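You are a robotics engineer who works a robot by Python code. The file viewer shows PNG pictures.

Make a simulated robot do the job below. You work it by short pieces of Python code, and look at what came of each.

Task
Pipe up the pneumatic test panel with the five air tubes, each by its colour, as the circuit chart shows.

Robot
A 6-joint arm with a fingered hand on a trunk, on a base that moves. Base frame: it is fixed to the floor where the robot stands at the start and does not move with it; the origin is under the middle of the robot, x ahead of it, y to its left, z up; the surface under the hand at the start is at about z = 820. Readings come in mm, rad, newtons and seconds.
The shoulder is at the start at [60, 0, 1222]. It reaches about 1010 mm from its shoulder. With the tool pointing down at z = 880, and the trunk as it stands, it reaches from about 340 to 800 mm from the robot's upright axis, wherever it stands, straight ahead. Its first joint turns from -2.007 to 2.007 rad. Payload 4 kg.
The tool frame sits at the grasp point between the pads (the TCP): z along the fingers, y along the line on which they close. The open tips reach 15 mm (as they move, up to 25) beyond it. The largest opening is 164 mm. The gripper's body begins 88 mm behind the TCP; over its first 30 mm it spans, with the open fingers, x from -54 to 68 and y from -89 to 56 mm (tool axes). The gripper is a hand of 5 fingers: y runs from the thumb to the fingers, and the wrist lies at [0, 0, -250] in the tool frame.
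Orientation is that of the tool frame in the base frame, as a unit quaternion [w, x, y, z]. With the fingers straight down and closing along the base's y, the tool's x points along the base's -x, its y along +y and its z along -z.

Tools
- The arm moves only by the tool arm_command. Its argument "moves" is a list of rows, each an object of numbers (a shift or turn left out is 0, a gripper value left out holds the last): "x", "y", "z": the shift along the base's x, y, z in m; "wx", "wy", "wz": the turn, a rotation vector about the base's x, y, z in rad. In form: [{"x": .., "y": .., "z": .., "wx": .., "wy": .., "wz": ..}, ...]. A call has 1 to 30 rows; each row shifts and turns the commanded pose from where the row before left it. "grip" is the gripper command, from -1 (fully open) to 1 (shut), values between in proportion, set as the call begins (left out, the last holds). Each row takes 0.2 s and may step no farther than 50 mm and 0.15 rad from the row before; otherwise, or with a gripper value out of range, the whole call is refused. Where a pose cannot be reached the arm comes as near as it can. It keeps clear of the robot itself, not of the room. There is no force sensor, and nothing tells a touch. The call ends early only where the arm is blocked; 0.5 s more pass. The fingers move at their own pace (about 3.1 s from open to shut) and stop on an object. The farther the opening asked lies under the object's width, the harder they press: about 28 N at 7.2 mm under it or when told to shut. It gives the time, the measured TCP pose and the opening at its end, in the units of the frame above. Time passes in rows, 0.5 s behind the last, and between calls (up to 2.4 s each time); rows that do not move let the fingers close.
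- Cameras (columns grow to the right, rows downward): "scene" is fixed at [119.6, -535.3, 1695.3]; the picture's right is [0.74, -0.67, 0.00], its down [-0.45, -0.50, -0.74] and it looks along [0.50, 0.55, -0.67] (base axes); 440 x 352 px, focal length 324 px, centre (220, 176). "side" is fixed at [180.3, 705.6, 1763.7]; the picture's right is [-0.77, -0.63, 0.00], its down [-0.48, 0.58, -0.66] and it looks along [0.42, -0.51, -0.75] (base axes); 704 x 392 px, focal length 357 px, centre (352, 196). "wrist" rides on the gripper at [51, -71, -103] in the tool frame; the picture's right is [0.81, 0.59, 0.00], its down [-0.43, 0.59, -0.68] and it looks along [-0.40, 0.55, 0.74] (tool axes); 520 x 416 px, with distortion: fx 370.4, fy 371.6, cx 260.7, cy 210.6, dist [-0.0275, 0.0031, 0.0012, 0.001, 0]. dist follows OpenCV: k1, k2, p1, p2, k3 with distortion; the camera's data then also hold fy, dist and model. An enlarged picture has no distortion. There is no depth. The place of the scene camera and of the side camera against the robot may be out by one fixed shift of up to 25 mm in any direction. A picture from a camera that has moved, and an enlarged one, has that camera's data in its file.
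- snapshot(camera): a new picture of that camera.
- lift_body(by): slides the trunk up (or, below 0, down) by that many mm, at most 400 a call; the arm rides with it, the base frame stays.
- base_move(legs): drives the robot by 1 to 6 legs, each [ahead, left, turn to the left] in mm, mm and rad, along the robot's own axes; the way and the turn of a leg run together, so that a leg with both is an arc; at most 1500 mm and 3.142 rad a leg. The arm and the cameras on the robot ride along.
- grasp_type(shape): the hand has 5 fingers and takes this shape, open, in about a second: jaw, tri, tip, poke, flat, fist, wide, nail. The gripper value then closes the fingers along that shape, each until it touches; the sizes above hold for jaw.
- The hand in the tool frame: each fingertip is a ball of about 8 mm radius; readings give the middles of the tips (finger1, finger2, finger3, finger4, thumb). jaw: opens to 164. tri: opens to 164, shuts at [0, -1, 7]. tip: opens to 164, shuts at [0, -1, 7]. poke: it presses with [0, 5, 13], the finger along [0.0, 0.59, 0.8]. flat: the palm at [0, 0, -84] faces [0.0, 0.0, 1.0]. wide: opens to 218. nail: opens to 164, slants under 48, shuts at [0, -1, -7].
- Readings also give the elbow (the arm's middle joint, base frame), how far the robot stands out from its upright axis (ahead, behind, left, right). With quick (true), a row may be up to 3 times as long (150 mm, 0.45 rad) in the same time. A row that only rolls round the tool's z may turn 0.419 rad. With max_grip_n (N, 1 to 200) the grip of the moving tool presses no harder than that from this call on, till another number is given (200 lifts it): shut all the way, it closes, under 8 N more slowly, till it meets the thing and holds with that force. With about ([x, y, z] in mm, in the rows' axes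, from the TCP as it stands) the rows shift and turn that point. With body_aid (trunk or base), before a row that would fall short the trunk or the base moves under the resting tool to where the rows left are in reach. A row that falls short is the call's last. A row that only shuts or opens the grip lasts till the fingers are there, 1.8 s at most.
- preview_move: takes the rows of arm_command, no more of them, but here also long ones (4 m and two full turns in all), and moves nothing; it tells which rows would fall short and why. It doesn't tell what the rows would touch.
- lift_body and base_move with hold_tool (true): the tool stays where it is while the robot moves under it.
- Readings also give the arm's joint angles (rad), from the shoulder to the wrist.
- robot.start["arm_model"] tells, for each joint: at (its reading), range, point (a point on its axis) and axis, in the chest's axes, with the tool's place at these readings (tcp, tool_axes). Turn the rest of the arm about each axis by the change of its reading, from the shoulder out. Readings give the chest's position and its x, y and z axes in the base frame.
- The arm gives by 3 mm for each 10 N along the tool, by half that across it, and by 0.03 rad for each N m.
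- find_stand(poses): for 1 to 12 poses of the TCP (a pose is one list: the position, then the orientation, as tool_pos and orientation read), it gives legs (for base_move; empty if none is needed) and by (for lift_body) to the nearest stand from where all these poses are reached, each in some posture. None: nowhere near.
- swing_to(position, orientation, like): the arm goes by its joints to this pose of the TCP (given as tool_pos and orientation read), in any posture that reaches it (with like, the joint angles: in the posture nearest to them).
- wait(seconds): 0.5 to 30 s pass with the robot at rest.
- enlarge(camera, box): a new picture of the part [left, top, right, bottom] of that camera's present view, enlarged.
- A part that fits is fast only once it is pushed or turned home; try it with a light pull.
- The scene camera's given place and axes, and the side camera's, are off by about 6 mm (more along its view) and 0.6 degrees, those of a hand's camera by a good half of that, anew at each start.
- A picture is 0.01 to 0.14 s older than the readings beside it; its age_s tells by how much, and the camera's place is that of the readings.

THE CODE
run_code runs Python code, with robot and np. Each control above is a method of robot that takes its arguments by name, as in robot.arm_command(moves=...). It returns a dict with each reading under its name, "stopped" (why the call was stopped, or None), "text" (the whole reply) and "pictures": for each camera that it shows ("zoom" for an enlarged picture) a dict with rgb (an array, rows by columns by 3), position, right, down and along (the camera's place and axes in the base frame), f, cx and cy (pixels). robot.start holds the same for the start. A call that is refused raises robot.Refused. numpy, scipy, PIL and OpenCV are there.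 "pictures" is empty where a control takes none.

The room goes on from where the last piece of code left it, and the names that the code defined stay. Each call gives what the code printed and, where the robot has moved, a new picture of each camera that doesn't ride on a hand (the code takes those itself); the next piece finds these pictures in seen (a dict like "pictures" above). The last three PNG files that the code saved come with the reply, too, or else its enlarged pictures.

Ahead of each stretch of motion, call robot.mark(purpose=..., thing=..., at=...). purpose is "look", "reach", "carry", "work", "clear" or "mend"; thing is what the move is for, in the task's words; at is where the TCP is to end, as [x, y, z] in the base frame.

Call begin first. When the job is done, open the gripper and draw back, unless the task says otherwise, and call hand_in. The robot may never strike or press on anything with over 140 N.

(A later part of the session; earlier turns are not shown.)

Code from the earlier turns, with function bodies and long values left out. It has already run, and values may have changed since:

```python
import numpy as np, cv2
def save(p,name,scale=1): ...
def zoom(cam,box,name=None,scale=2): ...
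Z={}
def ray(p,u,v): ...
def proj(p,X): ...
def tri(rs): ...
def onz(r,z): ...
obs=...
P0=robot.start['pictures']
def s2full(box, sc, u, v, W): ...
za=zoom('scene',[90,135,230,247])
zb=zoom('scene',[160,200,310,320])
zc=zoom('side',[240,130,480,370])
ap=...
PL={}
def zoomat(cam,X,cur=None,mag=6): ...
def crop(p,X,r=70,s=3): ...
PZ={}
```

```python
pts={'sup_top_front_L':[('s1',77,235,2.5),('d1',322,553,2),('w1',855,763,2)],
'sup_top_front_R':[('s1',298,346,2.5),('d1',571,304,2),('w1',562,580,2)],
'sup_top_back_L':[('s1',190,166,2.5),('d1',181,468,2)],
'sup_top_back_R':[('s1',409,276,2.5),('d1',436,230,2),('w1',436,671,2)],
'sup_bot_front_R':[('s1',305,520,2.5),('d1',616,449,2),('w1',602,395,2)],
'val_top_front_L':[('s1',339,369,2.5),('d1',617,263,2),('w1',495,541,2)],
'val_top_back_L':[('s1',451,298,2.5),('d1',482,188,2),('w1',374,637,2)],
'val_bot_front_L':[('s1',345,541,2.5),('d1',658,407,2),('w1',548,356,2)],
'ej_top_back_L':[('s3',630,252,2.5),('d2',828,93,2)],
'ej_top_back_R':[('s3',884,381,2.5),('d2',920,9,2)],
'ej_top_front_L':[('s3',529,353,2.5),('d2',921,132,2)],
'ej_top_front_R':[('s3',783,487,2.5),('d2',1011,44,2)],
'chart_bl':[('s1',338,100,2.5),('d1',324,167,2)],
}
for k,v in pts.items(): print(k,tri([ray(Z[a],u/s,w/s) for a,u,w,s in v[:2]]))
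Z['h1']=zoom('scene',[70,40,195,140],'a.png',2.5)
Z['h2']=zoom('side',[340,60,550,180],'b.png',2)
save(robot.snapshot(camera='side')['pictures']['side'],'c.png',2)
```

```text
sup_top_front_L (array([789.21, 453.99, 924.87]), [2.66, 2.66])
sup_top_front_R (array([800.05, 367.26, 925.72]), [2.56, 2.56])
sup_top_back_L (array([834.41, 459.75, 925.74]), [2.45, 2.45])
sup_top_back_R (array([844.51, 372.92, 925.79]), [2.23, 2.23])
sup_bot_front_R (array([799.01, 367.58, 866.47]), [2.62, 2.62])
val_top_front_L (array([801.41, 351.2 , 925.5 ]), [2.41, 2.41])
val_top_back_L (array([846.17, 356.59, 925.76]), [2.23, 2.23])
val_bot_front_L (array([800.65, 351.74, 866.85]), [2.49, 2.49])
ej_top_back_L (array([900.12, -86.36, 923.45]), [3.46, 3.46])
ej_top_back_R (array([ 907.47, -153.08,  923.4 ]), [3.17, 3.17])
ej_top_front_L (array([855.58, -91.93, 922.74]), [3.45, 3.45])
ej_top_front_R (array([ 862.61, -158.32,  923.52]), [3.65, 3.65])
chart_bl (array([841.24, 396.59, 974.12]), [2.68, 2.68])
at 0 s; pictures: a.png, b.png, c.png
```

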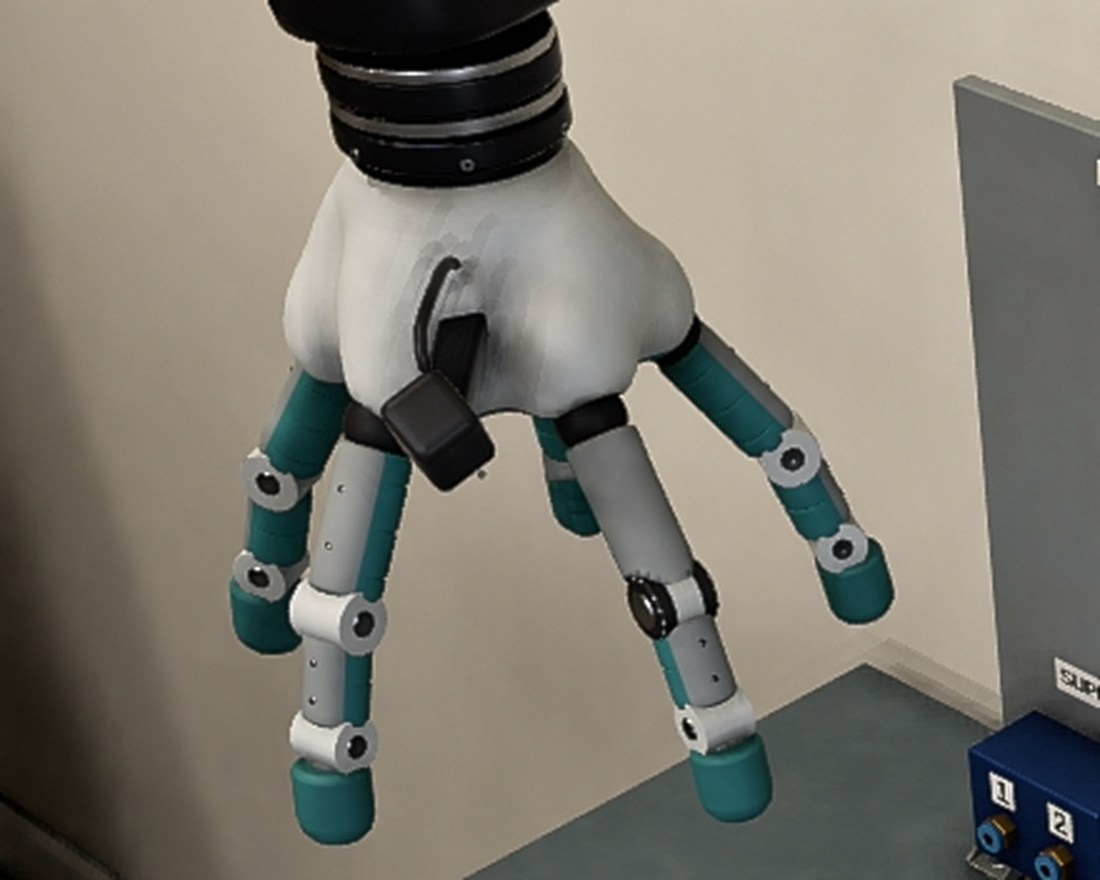

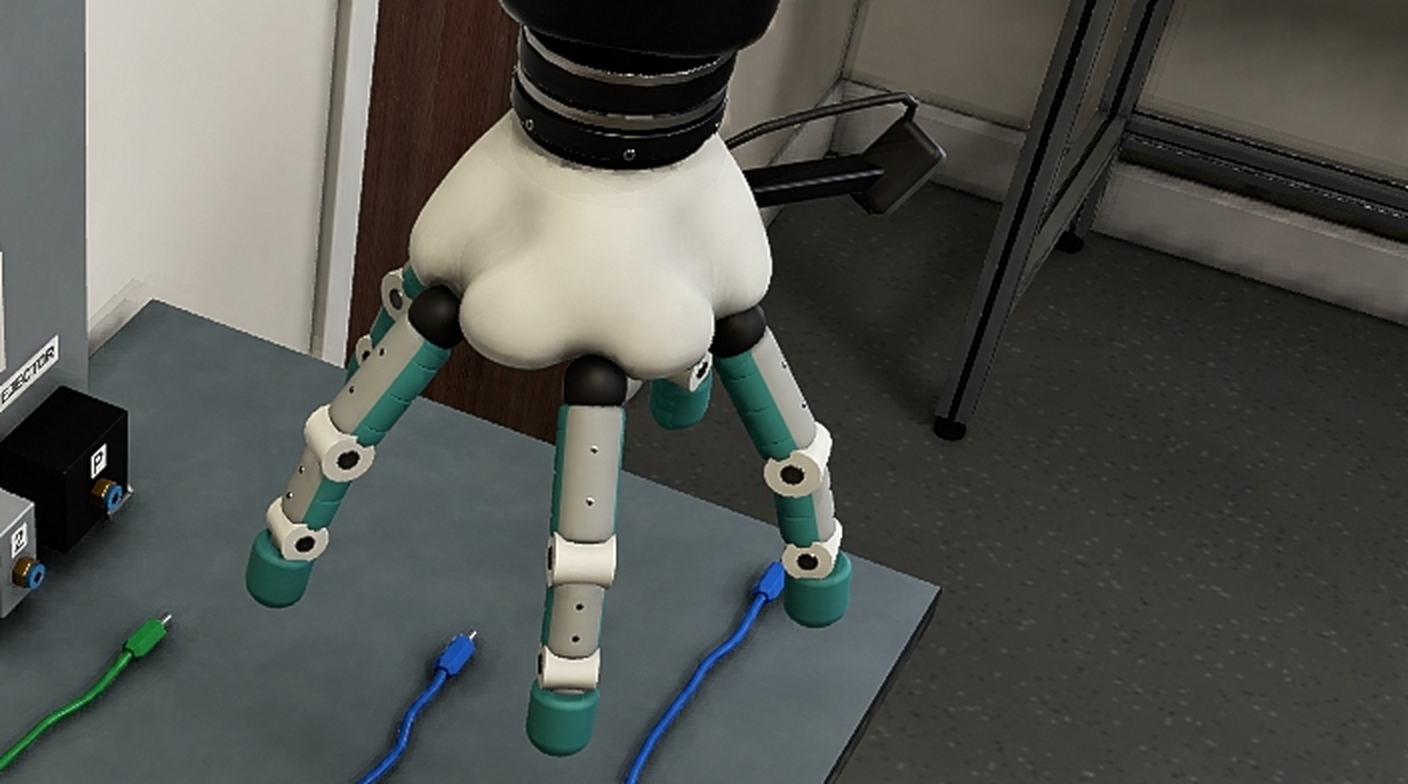

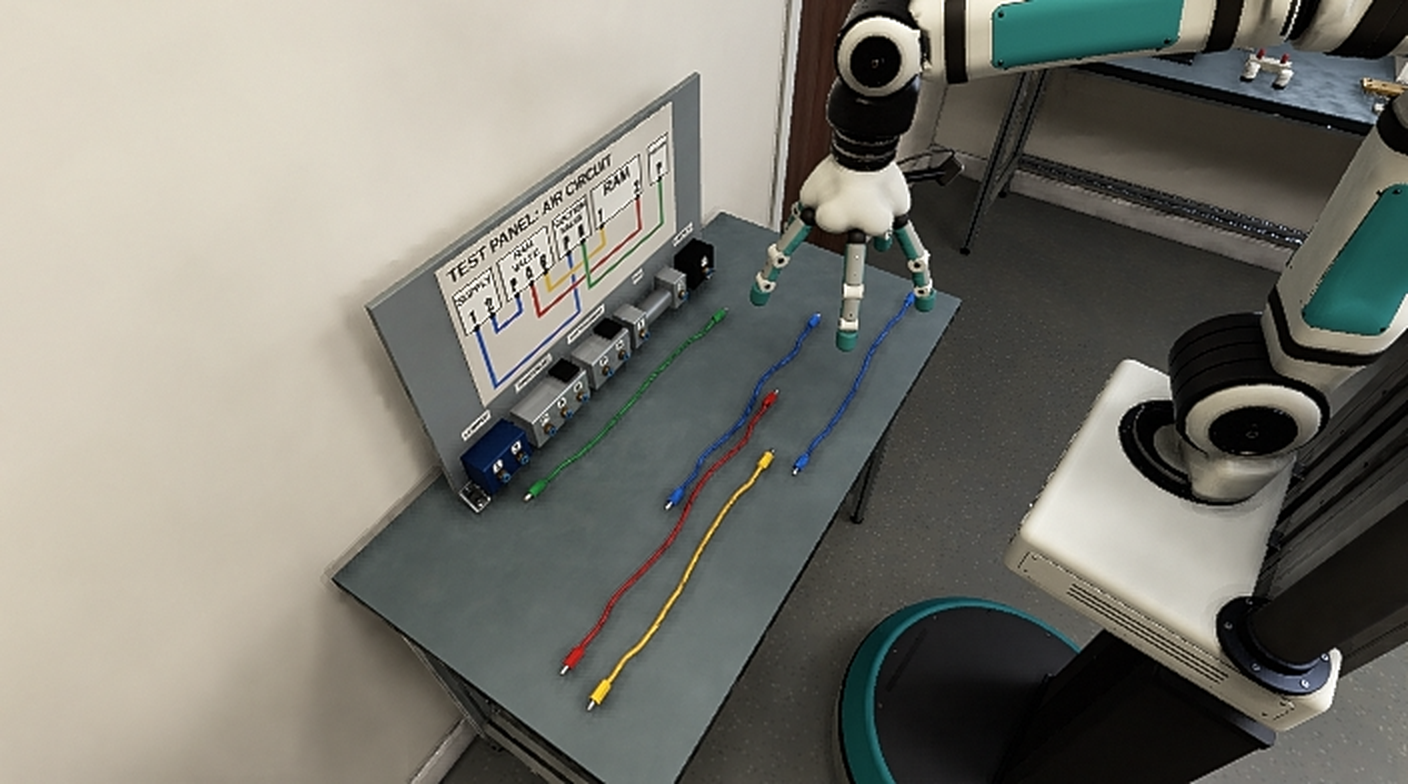

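```python
import time
from scipy.spatial.transform import Rotation as Rot
from scipy.optimize import least_squares
def q2R(q): return Rot.from_quat([q[1],q[2],q[3],q[0]]).as_matrix()
def R2q(R):
    x,y,z,w=Rot.from_matrix(R).as_quat(); return [float(w),float(x),float(y),float(z)]
w=robot.snapshot(camera='wrist'); print(w.keys()); 
st=robot.start
R=q2R(st['orientation']); pw=P0['wrist']
print(repr(st['tool_pos']),repr(st['orientation']))
print(R.T@(pw['position']-st['tool_pos']), np.round(np.array([R.T@pw[k] for k in('right','down','along')]),4).tolist())
t=[]
for k,uv in {'GL':(203,207),'AL':(233,110),'RL':(347,198),'YL':(377,188)}.items():
    l=int(uv[0]-43);tp=int(uv[1]-35)
    z=zoom('wrist',[l,tp,l+87,tp+69]); Z['w'+k]=z
    t.append(cv2.resize(z['rgb'][108:308,160:360],None,fx=3,fy=3,interpolation=cv2.INTER_CUBIC))
    print(z['f'],z['rgb'].shape)
save(np.vstack([np.hstack(t[:2]),np.hstack(t[2:])]),'a.png')
```

```text
dict_keys(['stopped', 'text', 'taken', 'pictures'])
[445.1, 147.4, 1253.1] [0.0, 0.0, 1.0, -0.001]
[  53.4   -70.71 -102.96] [[0.8087, 0.5882, -0.0012], [-0.4332, 0.5942, -0.6776], [-0.3978, 0.5485, 0.7354]]
2204.5 (417, 520, 3)
2200.4 (417, 520, 3)
2204.5 (417, 520, 3)
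2196.2 (417, 520, 3)
at 0 s; pictures: a.png
```

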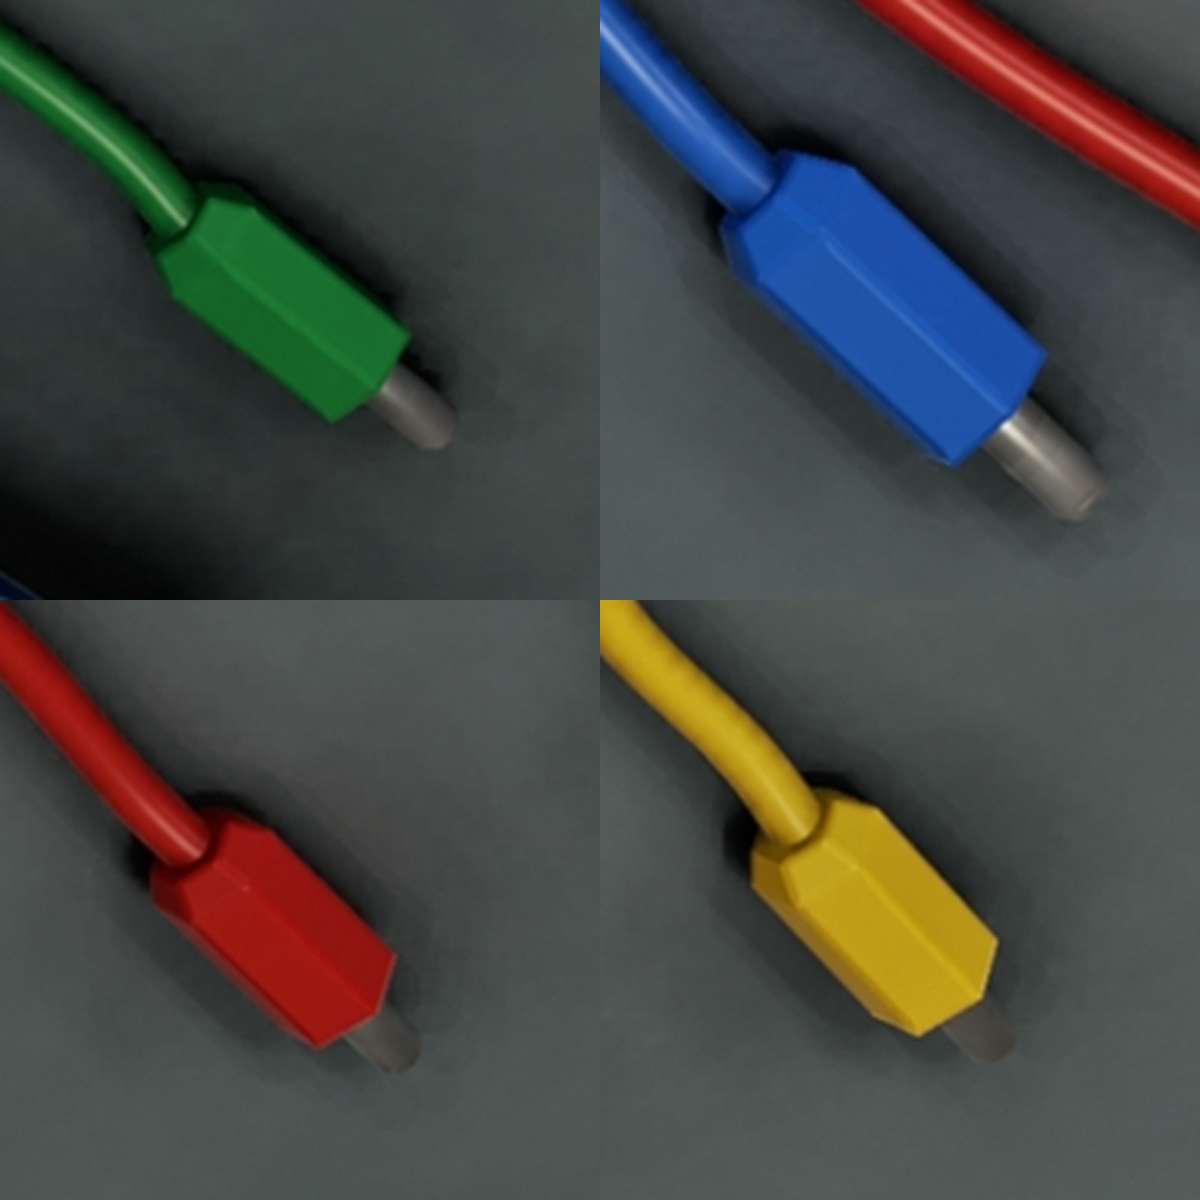

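```python
from scipy.spatial import ConvexHull
from scipy import ndimage as ndi
HUE={'Y':(24,10),'R':(0,10),'G':(66,12),'A':(108,7),'B':(108,7)}
def colscore(rgb,c):
    f=rgb.astype(np.float32); r,g,b=f[...,0],f[...,1],f[...,2]
    s=f.sum(2)+15
    if c=='Y': v=(np.minimum(r,g*1.3)-b)/s; th=0.2
    elif c=='R': v=(r-np.maximum(g,b))/s; th=0.25
    elif c=='G': v=(g-np.maximum(r,b))/s; th=0.16
    else: v=(b-g)/s; th=0.14
    return v,th
def contour_pts(rgb,c,seed):
    v,th=colscore(rgb,c)
    v=cv2.GaussianBlur(v,(0,0),0.6)
    U=3
    vv=cv2.resize(v,None,fx=U,fy=U,interpolation=cv2.INTER_CUBIC)
    m=(vv>th).astype(np.uint8)
    cs,_=cv2.findContours(m,cv2.RETR_EXTERNAL,cv2.CHAIN_APPROX_NONE)
    if not cs: return np.zeros((0,2))
    s=(float(seed[0]*U),float(seed[1]*U))
    c_=max(cs,key=lambda c:cv2.pointPolygonTest(c,s,True))
    return (c_[::4,0,:]+0.5)/U   # pixel-corner coordinates
def projN(p,X):
    d=np.asarray(X,float)-p['position']; z=d@p['along']
    return np.stack([d@p['right']/z*p['f']+p['cx'],d@p['down']/z*p['f']+p['cy']],-1)
DIM=np.array([9.0,27.,5.,5.5])
def plugverts(dim):
    Rh,L1,L2,Rb=dim[:4]; a=np.arange(6)*np.pi/3
    return np.vstack([np.c_[np.full(6,x),r*np.cos(a),r*np.sin(a)] for x,r in((0,Rh),(-L1,Rh),(-L1-L2,Rb))])
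def sdist(poly,pts):
    h=ConvexHull(poly); return (pts@h.equations[:,:2].T+h.equations[:,2]).max(1)
def holec(z,uv,r=None):
    g=z['rgb'].astype(float)[...,2]; u,v=uv
    for it in range(3):
        R_=r or 12
        u0,v0=int(u)-R_,int(v)-R_
        sub=cv2.resize(g[v0:v0+2*R_+1,u0:u0+2*R_+1],None,fx=4,fy=4,interpolation=cv2.INTER_CUBIC)
        c=sub[int((v-v0)*4),int((u-u0)*4)]
        lab,n=ndi.label(sub<max(c,5)+35); l=lab[int((v-v0)*4),int((u-u0)*4)]
        yy,xx=np.nonzero(lab==l); u,v=u0+(xx.mean()+.5)/4,v0+(yy.mean()+.5)/4
    return np.array([u,v]),len(xx)/16
Z['d3']=zoom('side',[270,150,387,215]); Z['d4']=zoom('side',[300,110,417,175]); Z['w2']=zoom('wrist',[105,165,192,234]); Z['w3']=zoom('wrist',[150,195,237,264])
def conv(pa,uv,pb):
    o,d=ray(pa,*uv); return proj(pb,o+d*500)
PORTOBS=[]
for k,v in obs.items():
    for a,u,w_,s in v:
        uv=(u/s,w_/s); key=a
        if a=='d2': key='d3' if k in('UP','UA') else 'd4'
        if a=='w1': key='w2' if k[0]=='V' else 'w3'
        uv=conv(Z[a],uv,Z[key]); c,ar=holec(Z[key],uv,16)
        cam={'s':'scene','d':'side','w':'wrist'}[a[0]]
        PORTOBS.append((k,cam,Z[key],c)); print(k,key,uv,c,round(ar))
```

```text
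S1 s1 [ 44.05 153.22] [ 43.97 154.33] 28
S1 d1 [230.99 295.31] [231.56 296.55] 70
S1 w3 [322.96 255.25] [322.61 254.61] 203
S2 s1 [ 83.25 174.82] [ 83.32 175.94] 30
S2 d1 [285.49 239.81] [286.41 240.88] 64
S2 w3 [225.45 190.  ] [225.8  190.48] 221
VP s1 [149.66 210.42] [149.46 212.19] 32
VP d1 [370.48 153.82] [371.02 155.16] 58
VP w2 [325.46 256.  ] [325.44 256.32] 255
VA s1 [192.06 234.02] [191.8  235.31] 35
VA d1 [419.48 103.83] [420.23 105.07] 55
VA w2 [212.09 181.42] [212.58 181.94] 281
VB s1 [235.26 258.42] [235.33 259.09] 36
VB d1 [467.48  55.83] [467.7   56.89] 51
VB w2 [ 92.01 101.62] [ 92.51 102.53] 314
UP s2 [ 70.47 149.23] [ 71.08 150.44] 38
UP d3 [212.33 219.37] [213.5  219.78] 43
UA s2 [122.47 177.63] [122.97 178.74] 40
UA d3 [259.95 171.75] [260.39 172.08] 41
R1 s2 [197.68 218.43] [197.78 219.73] 44
R1 d4 [142.07 348.53] [142.2  349.49] 36
R2 s2 [361.69 308.44] [361.35 309.35] 53
R2 d4 [258.84 229.81] [258.84 231.11] 30
EP s3 [238.89 222.44] [239.31 223.63] 60
EP d4 [329.94 157.4 ] [330.37 158.61] 26
at 0 s; pictures: 046_zoom.png, 047_zoom.png, 048_zoom.png
```

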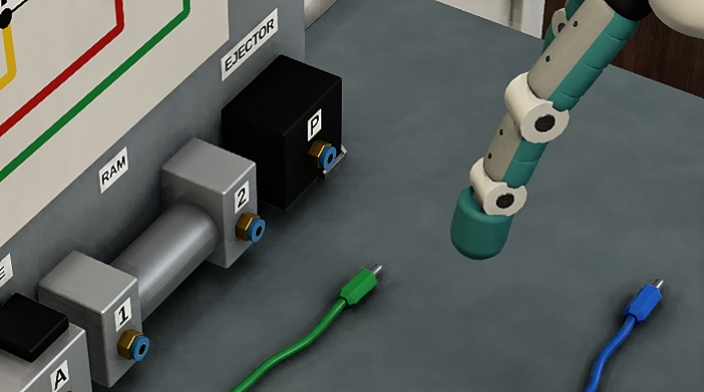

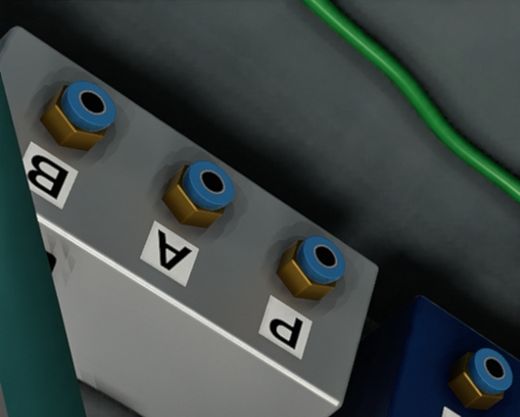

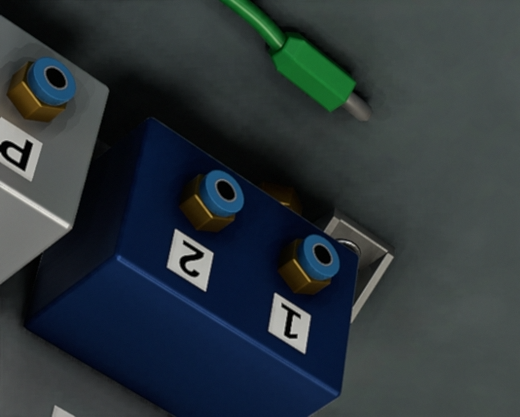

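```python
def corr(p,cam,C):
    c=C[cam]; q=dict(p)
    A=np.array([p['right'],p['down'],p['along']]).T
    U_,_,V_=np.linalg.svd(A); A=U_@V_
    A2=A@Rot.from_rotvec(c[3:6]).as_matrix()
    q['position']=np.array(p['position'])+A@c[:3]
    q['right'],q['down'],q['along']=A2.T
    return q
PLUGOBS=[]
for (cam,k),(z,o) in PZ.items():
    if cam=='side' and k=='BR': continue
    PLUGOBS.append([k,cam,z,contour_pts(z['rgb'],k[0],proj(z,PL[k]))])
for k in('GL','AL','RL','YL'):
    z=Z['w'+k]; PLUGOBS.append([k,'wrist',z,contour_pts(z['rgb'],k[0],(260,208))])
def plugR(yaw,roll=0,pitch=0): return Rot.from_euler('ZYX',[yaw,pitch,roll]).as_matrix()
keys=list(PL); pk=list(obs)
CAMS=['scene','side','wrist']
pose={}
for k in keys:
    yaw=np.radians(97 if k[1]=='L' else -83); pose[k]=np.r_[PL[k][:2]+15*np.array([np.cos(yaw),np.sin(yaw)]),yaw]
PORT={k:tri([ray(Z[a],u/s,w_/s) for a,u,w_,s in v[:2]])[0] for k,v in obs.items()}
C={c:np.zeros(6) for c in CAMS}; zpl=843.
def selpts(p,V,pts,tol):
    poly=projN(p,V); d=sdist(poly,pts); back=projN(p,V[12:].mean(0)); 
    sc=p['f']/np.linalg.norm(V.mean(0)-p['position'])
    ax=back-projN(p,V[:6].mean(0)); ax/=np.linalg.norm(ax); n=np.array([-ax[1],ax[0]])
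    neartube=(np.abs((pts-back)@n)<5.5*sc)&((pts-back)@ax>-4*sc)
    fr=projN(p,V[:6].mean(0)); nearstem=(np.abs((pts-fr)@n)<4*sc)&((pts-fr)@ax<4*sc)
    return pts[(np.abs(d)<tol*sc)&~neartube&~nearstem]
def pack(): return np.r_[np.concatenate([C[c] for c in CAMS]),DIM,zpl,np.concatenate([pose[k] for k in keys]),np.concatenate([PORT[k] for k in pk])]
def unpack(x):
    C={c:x[6*i:6*i+6] for i,c in enumerate(CAMS)}; dim=x[18:22]; z=x[22]
    po={k:x[23+3*i:26+3*i] for i,k in enumerate(keys)}; pt={k:x[53+3*i:56+3*i] for i,k in enumerate(pk)}
    return C,dim,z,po,pt
def wv(dim,z,po): return plugverts(dim)@plugR(po[2]).T+np.r_[po[:2],z]
def camprior(C):
    r=[]
    sh=[np.array([P0[c][a] for a in('right','down','along')]).T@C[c][:3] for c in('scene','side')]
    r+=list((sh[0]+sh[1])/2/14)+list((sh[0]-sh[1])/8)
    r+=list(C['scene'][3:]/0.008)+list(C['side'][3:]/0.008)+list(C['wrist'][:3]/2.5)+list(C['wrist'][3:]/0.004)
    return np.array(r)
def resid(x,SEL):
    C,dim,z,po,pt=unpack(x); r=[camprior(C)]
    for (k,cam,p,pts),s in zip(PLUGOBS,SEL):
        if len(s): r.append(sdist(projN(corr(p,cam,C),wv(dim,z,po[k])),s)/0.7*np.sqrt(6/len(s)))
    for k,cam,p,c in PORTOBS: r.append((projN(corr(p,cam,C),pt[k])-c)/0.5)
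    zz=np.array([pt[k][2] for k in pk]); r.append((zz-zz.mean())/0.2)
    return np.concatenate(r)
# start: ports only
x=pack()
for tol in (None,12,6,3,1.5,1.2):
    C,DIM,zpl,pose,PORT=unpack(x)
    SEL=[selpts(corr(p,cam,C),wv(DIM,zpl,pose[k]),pts,tol) if tol else [] for k,cam,p,pts in PLUGOBS]
    if tol==12:
        for k in keys:
            rs=[ray(corr(p,cam,C),*proj(p,PL[k])) for kk,cam,p,_ in PLUGOBS if kk==k and cam!='wrist']
            X=tri(rs)[0] if len(rs)>1 else onz(rs[0],zpl); zpl=X[2]
            pose[k][:2]=X[:2]+15*np.array([np.cos(pose[k][2]),np.sin(pose[k][2])])
        x=pack(); SEL=[selpts(corr(p,cam,C),wv(DIM,zpl,pose[k]),pts,tol) for k,cam,p,pts in PLUGOBS]
    s=least_squares(resid,x,args=(SEL,),loss='soft_l1',x_scale='jac',max_nfev=40); x=s.x
    print(tol,s.cost,[len(a) for a in SEL])
C,DIM,zpl,pose,PORT=unpack(x)
print({c:np.r_[C[c][:3],np.degrees(C[c][3:])] for c in C},DIM,zpl)
for k in keys: print(k,pose[k][:2],np.degrees(pose[k][2]))
for k in pk: print(k,PORT[k])
```

```text
None 1.0599322662152884 [0, 0, 0, 0, 0, 0, 0, 0, 0, 0, 0, 0, 0, 0, 0, 0, 0, 0, 0, 0, 0, 0, 0]
12 2775.403082721191 [0, 57, 39, 52, 41, 60, 0, 0, 0, 0, 0, 50, 0, 119, 72, 122, 0, 0, 0, 0, 120, 0, 0]
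6 1034.5295768130418 [23, 26, 20, 25, 21, 26, 0, 18, 22, 17, 0, 26, 0, 45, 35, 68, 0, 5, 24, 0, 70, 0, 0]
3 400.3696322226226 [15, 14, 10, 12, 11, 13, 5, 22, 12, 8, 0, 14, 0, 23, 19, 46, 0, 11, 11, 0, 41, 0, 0]
1.5 126.61843583745612 [7, 6, 6, 7, 5, 8, 7, 18, 5, 0, 0, 8, 0, 10, 10, 33, 0, 9, 4, 0, 19, 0, 0]
1.2 95.70640932571256 [7, 6, 5, 6, 4, 6, 7, 18, 5, 0, 0, 4, 0, 9, 9, 30, 0, 7, 3, 0, 16, 0, 0]
{'scene': array([ 1.15,  5.86,  7.22, -0.17,  0.18, -0.47]), 'side': array([-1.21,  8.2 ,  9.83, -0.11,  0.06, -0.41]), 'wrist': array([ 0.16, -0.07,  0.13, -0.03,  0.01, -0.06])} [ 138.52   55.74   67.   -139.11] 842.0798671400509
YL [452.88 559.69] -7043.321020727723
YR [530.73 145.44] 4037.5561400800016
RL [516.04 546.36] -1626.8759453216735
RR [607.62  18.58] -11501.613295575078
AL [587.36 257.7 ] 247.55652352890831
AR [ 646.66 -194.94] 5055.391562283662
BL [491.61 109.57] 7240.736337071103
BR [ 552.91 -375.69] -16970.726817159186
GL [774.98 414.08] 90.00910583908318
GR [801.98 -96.58] -82.10251627305664
S1 [781.42 429.34 871.61]
S2 [786.32 389.93 871.61]
VP [794.24 325.84 871.61]
VA [799.27 286.38 871.6 ]
VB [804.22 246.87 871.59]
UP [812.51 179.88 871.62]
UA [817.98 136.57 871.61]
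R1 [825.46  76.37 871.63]
R2 [840.7  -45.92 871.61]
EP [ 850.94 -127.72  871.6 ]
at 0 s; pictures: none, as the robot has not moved
```

```python
DIM=np.array([9.0,27.,5.,5.5]); C={c:np.zeros(6) for c in CAMS}; zpl=826.
PORT={k:tri([ray(Z[a],u/s,w_/s) for a,u,w_,s in v[:2]])[0] for k,v in obs.items()}
for k in keys: pose[k]=np.r_[PL[k][:2],np.radians(97 if k[1]=='L' else -83)]
x=least_squares(resid,pack(),args=([[]]*len(PLUGOBS),)).x
C,DIM,zpl,pose,PORT=unpack(x)
def blobc(p,c,seed):
    v,th=colscore(p['rgb'],c); m=(cv2.GaussianBlur(v,(0,0),0.8)>th).astype(np.uint8)
    dt=cv2.distanceTransform(m,cv2.DIST_L2,5); yy,xx=np.mgrid[:m.shape[0],:m.shape[1]]
    dt[np.hypot(xx-seed[0],yy-seed[1])>60]=0
    yy,xx=np.nonzero(dt>0.75*dt.max()); return xx.mean()+.5,yy.mean()+.5
cen={}
for k in keys:
    rs=[ray(corr(p,cam,C),*blobc(p,k[0],proj(p,PL[k]) if cam!='wrist' else (260,208))) for kk,cam,p,_ in PLUGOBS if kk==k]
    cen[k]=rs
    if len(rs)>1: print(k,tri(rs))
zpl=np.mean([tri(r)[0][2] for r in cen.values() if len(r)>1])
for k in keys:
    X=np.mean([onz(r,zpl) for r in cen[k]],0); pose[k][:2]=X[:2]+15*np.array([np.cos(pose[k][2]),np.sin(pose[k][2])])
x=pack()
for tol in (6,4,2.5,1.5,1.2):
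    C,DIM,zpl,pose,PORT=unpack(x)
    SEL=[selpts(corr(p,cam,C),wv(DIM,zpl,pose[k]),pts,tol) for k,cam,p,pts in PLUGOBS]
    s=least_squares(resid,x,args=(SEL,),loss='soft_l1',max_nfev=30); x=s.x
    print(tol,s.cost,[len(a) for a in SEL])
C,DIM,zpl,pose,PORT=unpack(x)
print({c:np.r_[C[c][:3],np.degrees(C[c][3:])] for c in C},DIM,zpl)
for k in keys: print(k,pose[k][:2],np.degrees(pose[k][2]))
for k in pk: print(k,PORT[k])
```

```text
YL (array([473.33, 550.71, 825.57]), [0.54, 0.21, 0.63])
YR (array([523.47, 132.25, 826.64]), [0.01, 0.01])
RL (array([530.96, 542.24, 825.01]), [0.33, 0.1, 0.34])
RR (array([593.09,  24.97, 826.17]), [0.09, 0.09])
AL (array([589.19, 271.27, 825.89]), [0.63, 0.28, 0.82])
AR (array([ 643.83, -185.47,  826.01]), [0.13, 0.13])
BL (array([477.96,  96.41, 826.17]), [0.06, 0.06])
GL (array([764.01, 396.55, 825.53]), [0.48, 0.19, 0.58])
GR (array([791.75, -83.44, 825.08]), [0.13, 0.13])
6 1.0599322659776416 [0, 0, 0, 0, 0, 0, 0, 0, 0, 0, 0, 0, 0, 0, 0, 0, 0, 0, 0, 0, 0, 0, 0]
4 1.0599322679911751 [0, 0, 0, 0, 0, 0, 0, 0, 0, 0, 0, 0, 0, 0, 1, 0, 0, 0, 0, 0, 0, 0, 0]
2.5 1.059932266171135 [0, 0, 0, 0, 0, 0, 0, 0, 0, 0, 0, 0, 0, 0, 1, 0, 0, 0, 0, 0, 0, 0, 0]
1.5 1.0599322659838313 [0, 0, 0, 0, 0, 0, 0, 0, 0, 0, 0, 0, 0, 0, 1, 0, 0, 0, 0, 0, 0, 0, 0]
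1.2 1.0599322658759247 [0, 0, 0, 0, 0, 0, 0, 0, 0, 0, 0, 0, 0, 0, 1, 0, 0, 0, 0, 0, 0, 0, 0]
{'scene': array([ 1.12,  6.31,  7.56, -0.14,  0.18, -0.29]), 'side': array([-0.26,  8.15,  7.16, -0.13,  0.04, -0.17]), 'wrist': array([-0.  ,  0.16, -0.22, -0.09, -0.01,  0.1 ])} [ 18855.17 -13255.83  29103.1    6013.52] 20972.8425309205
YL [20696.79  -326.89] -674002.9847127479
YR [6354.52 -629.87] 110353.00976203455
RL [ 1165.99 -2419.07] -1018137.462298577
RR [-3991.36  3595.17] -867528.3326343922
AL [  -83.63 29274.86] 227791.47204477678
AR [14551.01 -1560.79] -280766.26225846977
BL [ 9200.4  -1792.29] -79093.71120814083
BR [-15285.71   8600.33] 854593.9370916038
GL [-10937.17    483.5 ] 96.99999992927862
GR [793.08 -98.16] -82.99999979537382
S1 [782.17 429.43 872.08]
S2 [786.92 389.93 872.08]
VP [794.6  325.72 872.09]
VA [799.47 286.21 872.08]
VB [804.26 246.64 872.07]
UP [812.29 179.51 872.09]
UA [817.6  136.15 872.08]
R1 [824.83  75.88 872.1 ]
R2 [839.57 -46.47 872.08]
EP [ 849.47 -128.28  872.08]
at 0 s; pictures: none, as the robot has not moved
```

```python
DIM=np.array([9.0,27.,5.,5.5]); zpl=825.8
for k in keys:
    yaw=np.radians(97 if k[1]=='L' else -83)
    X=np.mean([onz(r,zpl) for r in cen[k]],0); pose[k]=np.r_[X[:2]+15*np.array([np.cos(yaw),np.sin(yaw)]),yaw]
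x=pack()
for tol in (5,3,2,1.5,1.2):
    C,DIM,zpl,pose,PORT=unpack(x)
    SEL=[selpts(corr(p,cam,C),wv(DIM,zpl,pose[k]),pts,tol) for k,cam,p,pts in PLUGOBS]
    x0=x.copy()
    s=least_squares(lambda x:np.r_[resid(x,SEL),(x-x0)*0.01],x,loss='soft_l1',max_nfev=30); x=s.x
    print(tol,s.cost,[len(a) for a in SEL])
C,DIM,zpl,pose,PORT=unpack(x)
print({c:np.r_[C[c][:3],np.degrees(C[c][3:])] for c in C},DIM,zpl)
for k in keys: print(k,pose[k][:2],np.degrees(pose[k][2]))
for k in pk: print(k,PORT[k])
EDG=[(i+6*j,(i+1)%6+6*j) for j in range(3) for i in range(6)]+[(i+6*j,i+6*j+6) for j in range(2) for i in range(6)]
def drawplug(p,R,t,ctr,r=70,s=4,Ls=14,rs=3,pts=None,dim=None):
    c,o=crop(p,ctr,r,s); c=c.copy()
    f=lambda X:((projN(p,X)-o)*s-0.5)
    V=f(plugverts(DIM if dim is None else dim)@R.T+t)
    L=lambda a,b,col:cv2.line(c,tuple(np.round(a*8).astype(int).tolist()),tuple(np.round(b*8).astype(int).tolist()),col,1,cv2.LINE_AA,3)
    for a,b in EDG: L(V[a],V[b],(255,255,255))
    a=np.linspace(0,2*np.pi,25)
    for xx in(0,Ls):
        Q=f(np.c_[np.full(25,xx),rs*np.cos(a),rs*np.sin(a)]@R.T+t)
        for i in range(24): L(Q[i],Q[i+1],(255,0,255))
    if pts is not None:
        for q in (pts-o)*s: cv2.circle(c,(int(q[0]),int(q[1])),1,(0,255,255),-1)
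    return c
t=[]
for i in (10,12,9,1,19,20):
    k,cam,p,pts=PLUGOBS[i]; R=plugR(pose[k][2]); tt=np.r_[pose[k][:2],zpl]
    r=80 if cam=='wrist' else 60 if cam=='side' else 40
    t.append(drawplug(corr(p,cam,C),R,tt,tt-9*R[:,0],r,480//(2*r),pts=SEL[i]))
save(np.vstack([np.hstack(t[:3]),np.hstack(t[3:])]),'a.png')
```

```text
5 45.771015421479696 [54, 65, 50, 65, 57, 78, 67, 100, 55, 68, 105, 71, 100, 61, 74, 56, 70, 83, 52, 124, 149, 107, 118]
3 41.92506528192594 [54, 69, 51, 75, 61, 88, 73, 112, 53, 74, 118, 79, 112, 68, 83, 57, 76, 86, 59, 132, 169, 118, 127]
2 40.04580272013811 [54, 67, 50, 73, 60, 86, 71, 110, 51, 73, 116, 78, 109, 65, 81, 57, 75, 84, 57, 129, 166, 113, 122]
1.5 39.92358863100034 [54, 67, 50, 72, 60, 86, 71, 110, 51, 73, 116, 77, 109, 65, 81, 57, 75, 84, 57, 129, 165, 113, 122]
1.2 40.05356113881106 [54, 67, 50, 73, 60, 86, 71, 110, 51, 73, 116, 77, 109, 65, 81, 57, 75, 84, 57, 129, 166, 113, 122]
{'scene': array([-4.28,  3.43,  4.97, -0.19,  0.33, -0.21]), 'side': array([ 0.04, 13.29,  5.71,  0.09,  0.  ,  0.05]), 'wrist': array([-0.16,  0.13, -0.22, -0.27,  0.11,  0.09])} [ 7.71 23.86 10.5   0.47] 826.0129220679614
YL [471.89 567.05] 96.78735477446868
YR [524.9  120.64] -83.92758883544865
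RL [529.29 558.34] 97.15625929294421
RR [594.38  13.23] -83.21925699588269
AL [587.66 288.05] 96.6298159899562
AR [ 644.75 -197.84] -83.14749066291593
BL [475.72 114.34] 96.68602208989321
BR [ 534.26 -371.06] -83.57420346971745
GL [763.87 412.16] 92.45799543902352
GR [791.85 -96.12] -86.61291437447703
S1 [781.6  431.05 874.15]
S2 [786.3  391.55 874.14]
VP [793.88 327.34 874.14]
VA [798.69 287.84 874.13]
VB [803.42 248.31 874.13]
UP [811.33 181.15 874.14]
UA [816.57 137.77 874.13]
R1 [823.71  77.47 874.14]
R2 [838.26 -45.   874.12]
EP [ 848.03 -126.93  874.11]
at 0 s; pictures: a.png
```

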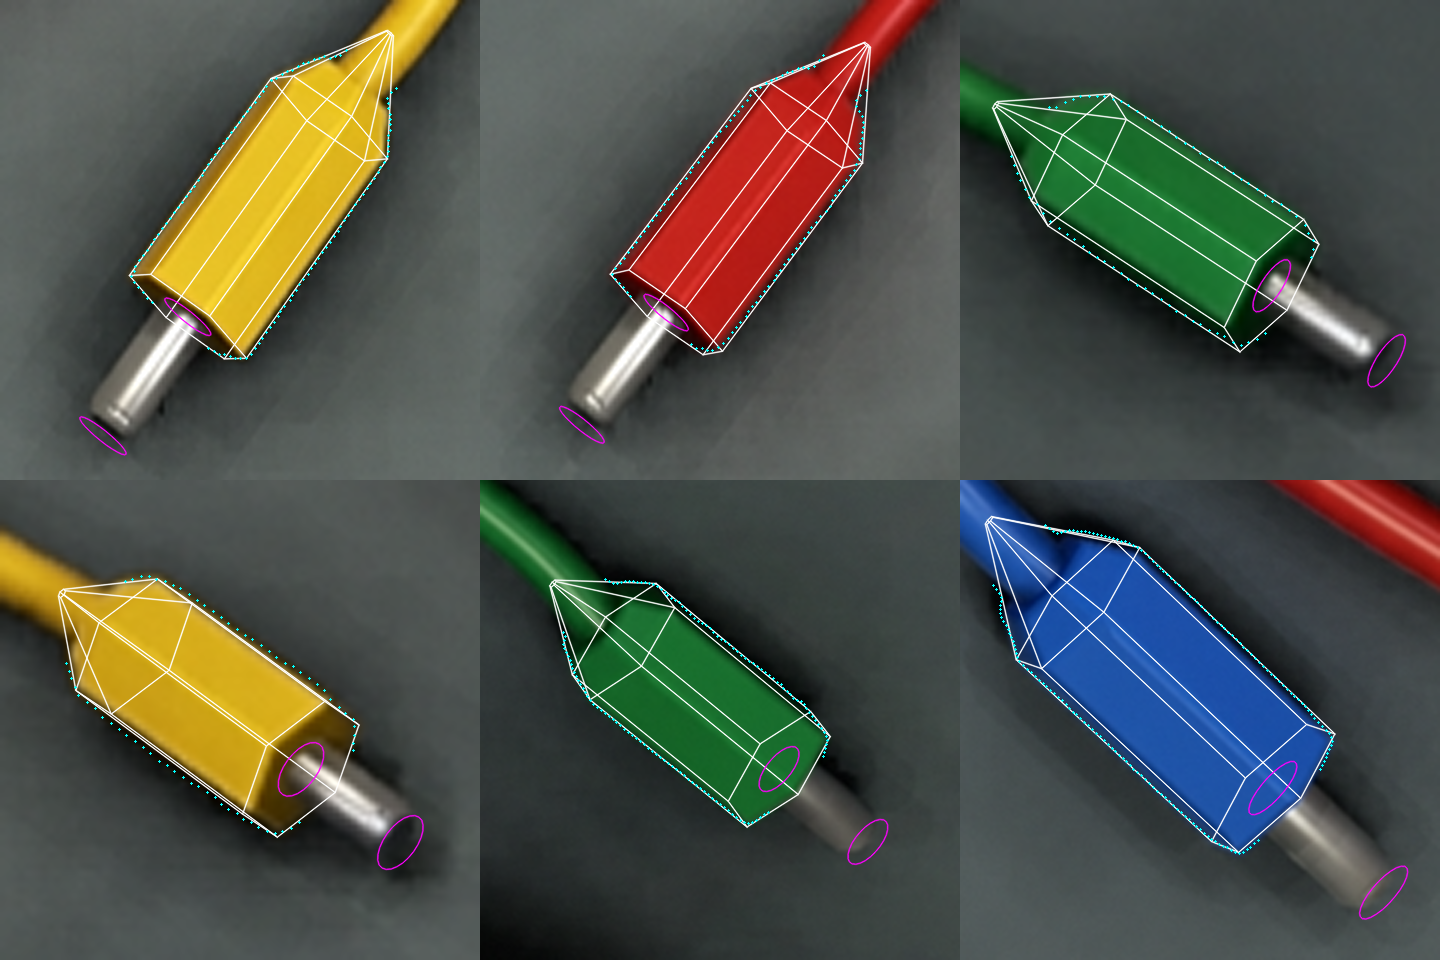

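```python
DIM=np.array([7.2,23.5,4.5,4.2,12.,2.9])  # Rh,L1,L2,Rb,Ls,rs
def model_segs(p,R,t,dim,stem=True):
    """list of (P0,P1,kind) in plug frame, visible from p"""
    Rh,L1,L2,Rb,Ls,rs=dim; V=plugverts(dim); c=R.T@(p['position']-t)
    a=(np.arange(6)+.5)*np.pi/3
    n1=np.c_[np.zeros(6),np.cos(a),np.sin(a)]; n2=np.c_[np.full(6,-(Rh-Rb)*.866/L2),np.cos(a),np.sin(a)]
    v1=[(n1[i]@(c-V[i]))/np.linalg.norm(c) for i in range(6)]; v2=[(n2[i]@(c-V[6+i]))/np.linalg.norm(c)/np.linalg.norm(n2[i]) for i in range(6)]
    vf=c[0]/np.linalg.norm(c); S=[]
    def add(i,j,n,kind):
        for m in range(n): S.append((i,j,m/n+.15/n,(m+1)/n-.15/n,kind))
    for i in range(6):
        A,B=v1[i-1],v1[i]
        if max(A,B)>0.1 and not(0<min(A,B)<0.2): add(i,i+6,4,'sil' if min(A,B)<=0 else 'int')
        elif 0<max(A,B)<=0.1: add(i,i+6,4,'sil')
        A,B=v2[i-1],v2[i]
        if max(A,B)>0.1 and min(A,B)<0: add(i+6,i+12,1,'sil')
        if max(v1[i],vf)>0.1: add(i,(i+1)%6,1,'fr')
        if max(v1[i],v2[i])>0.1: add(i+6,(i+1)%6+6,1,'sil' if min(v1[i],v2[i])<0 else 'int')
    ph=np.arctan2(c[2],c[1]); out=[('b',)+s for s in S]
    if stem:
        x0=max(0.5,-c[0]/np.hypot(c[1],c[2])*np.sqrt(max(Rh**2-rs**2,0))+1)
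        if x0<Ls-3:
            for sg in(-1,1):
                for m in range(2):
                    xa=x0+(Ls-1.5-x0)*m/2; xb=x0+(Ls-1.5-x0)*(m+1)/2
                    out.append(('s',ph+sg*np.pi/2,xa,xb,0,'stem'))
        out.append(('t',ph+(np.pi if c[0]>0 else 0),0,0,0,'tip'))
    return out
def segpts(s,dim):
    if s[0]=='b':
        V=plugverts(dim); return np.array([V[s[1]]+(V[s[2]]-V[s[1]])*f for f in s[3:5]])
    if s[0]=='s': return np.array([[xx,dim[5]*np.cos(s[1]),dim[5]*np.sin(s[1])] for xx in s[2:4]])
    r=dim[5]-0.6
    return np.array([[dim[4],r*np.cos(s[1]+d),r*np.sin(s[1]+d)] for d in(-.4,.4)])
def prep(p):
    if 'ycc' not in p: p['ycc']=np.sqrt(p['rgb'].astype(np.float32)+10)*16
    return p['ycc']
def edgefind(p,a,b,win,sig=None):
    im=prep(p); d=b-a; L=np.linalg.norm(d)
    if L<1.5: return None
    n=np.array([-d[1],d[0]])/L; ts=np.arange(-win-2,win+2.01,.25); ss=np.linspace(0,1,max(3,int(L)))
    X=a+ss[:,None,None]*d+ts[None,:,None]*n-0.5
    if X[...,0].min()<0 or X[...,1].min()<0 or X[...,0].max()>im.shape[1]-1 or X[...,1].max()>im.shape[0]-1: return None
    pr=cv2.remap(im,X[...,0].astype(np.float32),X[...,1].astype(np.float32),cv2.INTER_CUBIC).mean(0)
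    g=ndi.gaussian_filter1d(pr,sig or 2.5,axis=0,order=1)*4
    Y=g@np.array([.299,.587,.114]); m=np.sqrt(Y**2+0.15*((g-Y[:,None])**2).sum(1))
    best=None
    for i in range(8,len(ts)-8):
        if m[i]>=m[i-1] and m[i]>m[i+1] and m[i]>1.0:
            sc=min(m[i],12)**.7*np.exp(-.5*(ts[i]/win*1.3)**2)
            if best is None or sc>best[0]:
                o=.5*(m[i-1]-m[i+1])/(m[i-1]-2*m[i]+m[i+1]); best=(sc,ts[i]+o*.25,m[i])
    if best is None: return None
    return (a+b)/2+n*best[1],n,best[2]
def match(p,R,t,dim,winmm,stem=True,occl=None):
    sc=p['f']/np.linalg.norm(t-p['position']); M=[]
    for s in model_segs(p,R,t,dim,stem):
        W_=segpts(s,dim)@R.T+t
        if occl is not None and occl(p,W_): continue
        a,b=projN(p,W_); e=edgefind(p,a,b,max(winmm*sc,1.5))
        if e is not None: M.append((s,)+e)
    return M
def mres(p,R,t,dim,M):
    if not M: return np.zeros(0)
    X=np.array([segpts(m[0],dim).mean(0) for m in M])@R.T+t
    return ((projN(p,X)-np.array([m[1] for m in M]))*np.array([m[2] for m in M])).sum(1)
pose={k:np.r_[v[:3],0.] for k,v in pose.items()}
def pack(): return np.r_[np.concatenate([C[c] for c in CAMS]),DIM,zpl,np.concatenate([pose[k] for k in keys]),np.concatenate([PORT[k] for k in pk])]
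def unpack(x):
    C={c:x[6*i:6*i+6] for i,c in enumerate(CAMS)}; dim=x[18:24]; z=x[24]
    po={k:x[25+4*i:29+4*i] for i,k in enumerate(keys)}; pt={k:x[65+3*i:68+3*i] for i,k in enumerate(pk)}
    return C,dim,z,po,pt
def resid(x,MM):
    C,dim,z,po,pt=unpack(x); r=[camprior(C)]
    for (k,cam,p,pts),M in zip(PLUGOBS,MM):
        r.append(mres(corr(p,cam,C),plugR(po[k][2],po[k][3]),np.r_[po[k][:2],z],dim,M)/0.8)
    for k,cam,p,c in PORTOBS: r.append((projN(corr(p,cam,C),pt[k])-c)/0.4)
    zz=np.array([pt[k][2] for k in pk]); r.append((zz-zz.mean())/0.2)
    return np.concatenate(r)
for o in PLUGOBS: prep(o[2])
x=pack()
for win in (1.6,1.2,1.0,0.8):
    C,DIM,zpl,pose,PORT=unpack(x)
    MM=[match(corr(p,cam,C),plugR(pose[k][2],pose[k][3]),np.r_[pose[k][:2],zpl],DIM,win) for k,cam,p,_ in PLUGOBS]
    x0=x.copy()
    s=least_squares(lambda x:np.r_[resid(x,MM),(x-x0)*0.01],x,loss='cauchy',max_nfev=12); x=s.x
    print(win,s.cost,[len(a) for a in MM])
C,DIM,zpl,pose,PORT=unpack(x)
print({c:np.r_[C[c][:3],np.degrees(C[c][3:])] for c in C},DIM,zpl)
for k in keys: print(k,pose[k][:2],np.degrees(pose[k][2:]))
for k in pk: print(k,PORT[k])
def drawplug(p,R,t,ctr,r=70,s=4,M=None,dim=None):
    dim=DIM if dim is None else dim
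    c,o=crop(p,ctr,r,s); c=c.copy()
    f=lambda X:((projN(p,X)-o)*s-0.5)
    L=lambda a,b,col:cv2.line(c,tuple(np.round(a*8).astype(int).tolist()),tuple(np.round(b*8).astype(int).tolist()),col,1,cv2.LINE_AA,3)
    for sg in model_segs(p,R,t,dim):
        a,b=f(segpts(sg,dim)@R.T+t); L(a,b,(255,255,255) if sg[0]=='b' else (255,0,255))
    for m in (M or []):
        q=(m[1]-o)*s; cv2.circle(c,(int(q[0]),int(q[1])),2,(0,255,255),-1)
    return c
t=[]
for i in (10,12,9,1,19,20):
    k,cam,p,pts=PLUGOBS[i]; R=plugR(pose[k][2],pose[k][3]); tt=np.r_[pose[k][:2],zpl]
    r=80 if cam=='wrist' else 60 if cam=='side' else 40
    t.append(drawplug(corr(p,cam,C),R,tt,tt-9*R[:,0],r,480//(2*r),M=MM[i]))
save(np.vstack([np.hstack(t[:3]),np.hstack(t[3:])]),'a.png')
```

```text
1.6 117.09176874687144 [21, 24, 21, 27, 25, 27, 25, 26, 23, 28, 31, 23, 27, 26, 27, 26, 32, 27, 24, 25, 24, 26, 25]
1.2 80.14189621379856 [21, 24, 25, 27, 23, 28, 25, 27, 21, 26, 31, 28, 27, 24, 27, 25, 29, 26, 23, 24, 25, 26, 27]
1.0 73.53013611583819 [24, 22, 24, 25, 21, 25, 23, 26, 19, 26, 30, 25, 26, 23, 26, 23, 27, 25, 23, 23, 23, 23, 26]
0.8 60.813155020985945 [23, 21, 24, 25, 20, 25, 24, 26, 19, 23, 30, 24, 25, 23, 25, 22, 28, 24, 23, 22, 23, 23, 25]
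{'scene': array([-4.44,  1.26,  3.81, -0.27,  0.37, -0.21]), 'side': array([ 0.27, 14.54,  6.26,  0.17, -0.03,  0.08]), 'wrist': array([-0.16,  0.1 , -0.18, -0.29,  0.06,  0.08])} [   7.36   23.53 -144.53   77.4    12.83    2.96] 826.0757556189653
YL [472.68 567.23] [96.8  -2.69]
YR [525.98 120.6 ] [-83.35   2.61]
RL [530.31 558.28] [96.64 -0.34]
RR [595.38  13.24] [-83.26   0.75]
AL [588.58 288.3 ] [96.56 -0.81]
AR [ 645.8  -198.08] [-83.33  -3.19]
BL [476.58 114.7 ] [97.18 -2.6 ]
BR [ 535.4  -371.05] [-82.88   5.21]
GL [764.6  412.14] [92.7   3.47]
GR [793.02 -96.54] [-86.56  -2.65]
S1 [782.28 430.96 874.23]
S2 [786.99 391.46 874.22]
VP [794.58 327.24 874.21]
VA [799.4  287.74 874.2 ]
VB [804.13 248.2  874.2 ]
UP [812.11 181.02 874.22]
UA [817.37 137.63 874.22]
R1 [824.55  77.3  874.23]
R2 [839.19 -45.24 874.2 ]
EP [ 849.02 -127.23  874.2 ]
at 0 s; pictures: a.png
```

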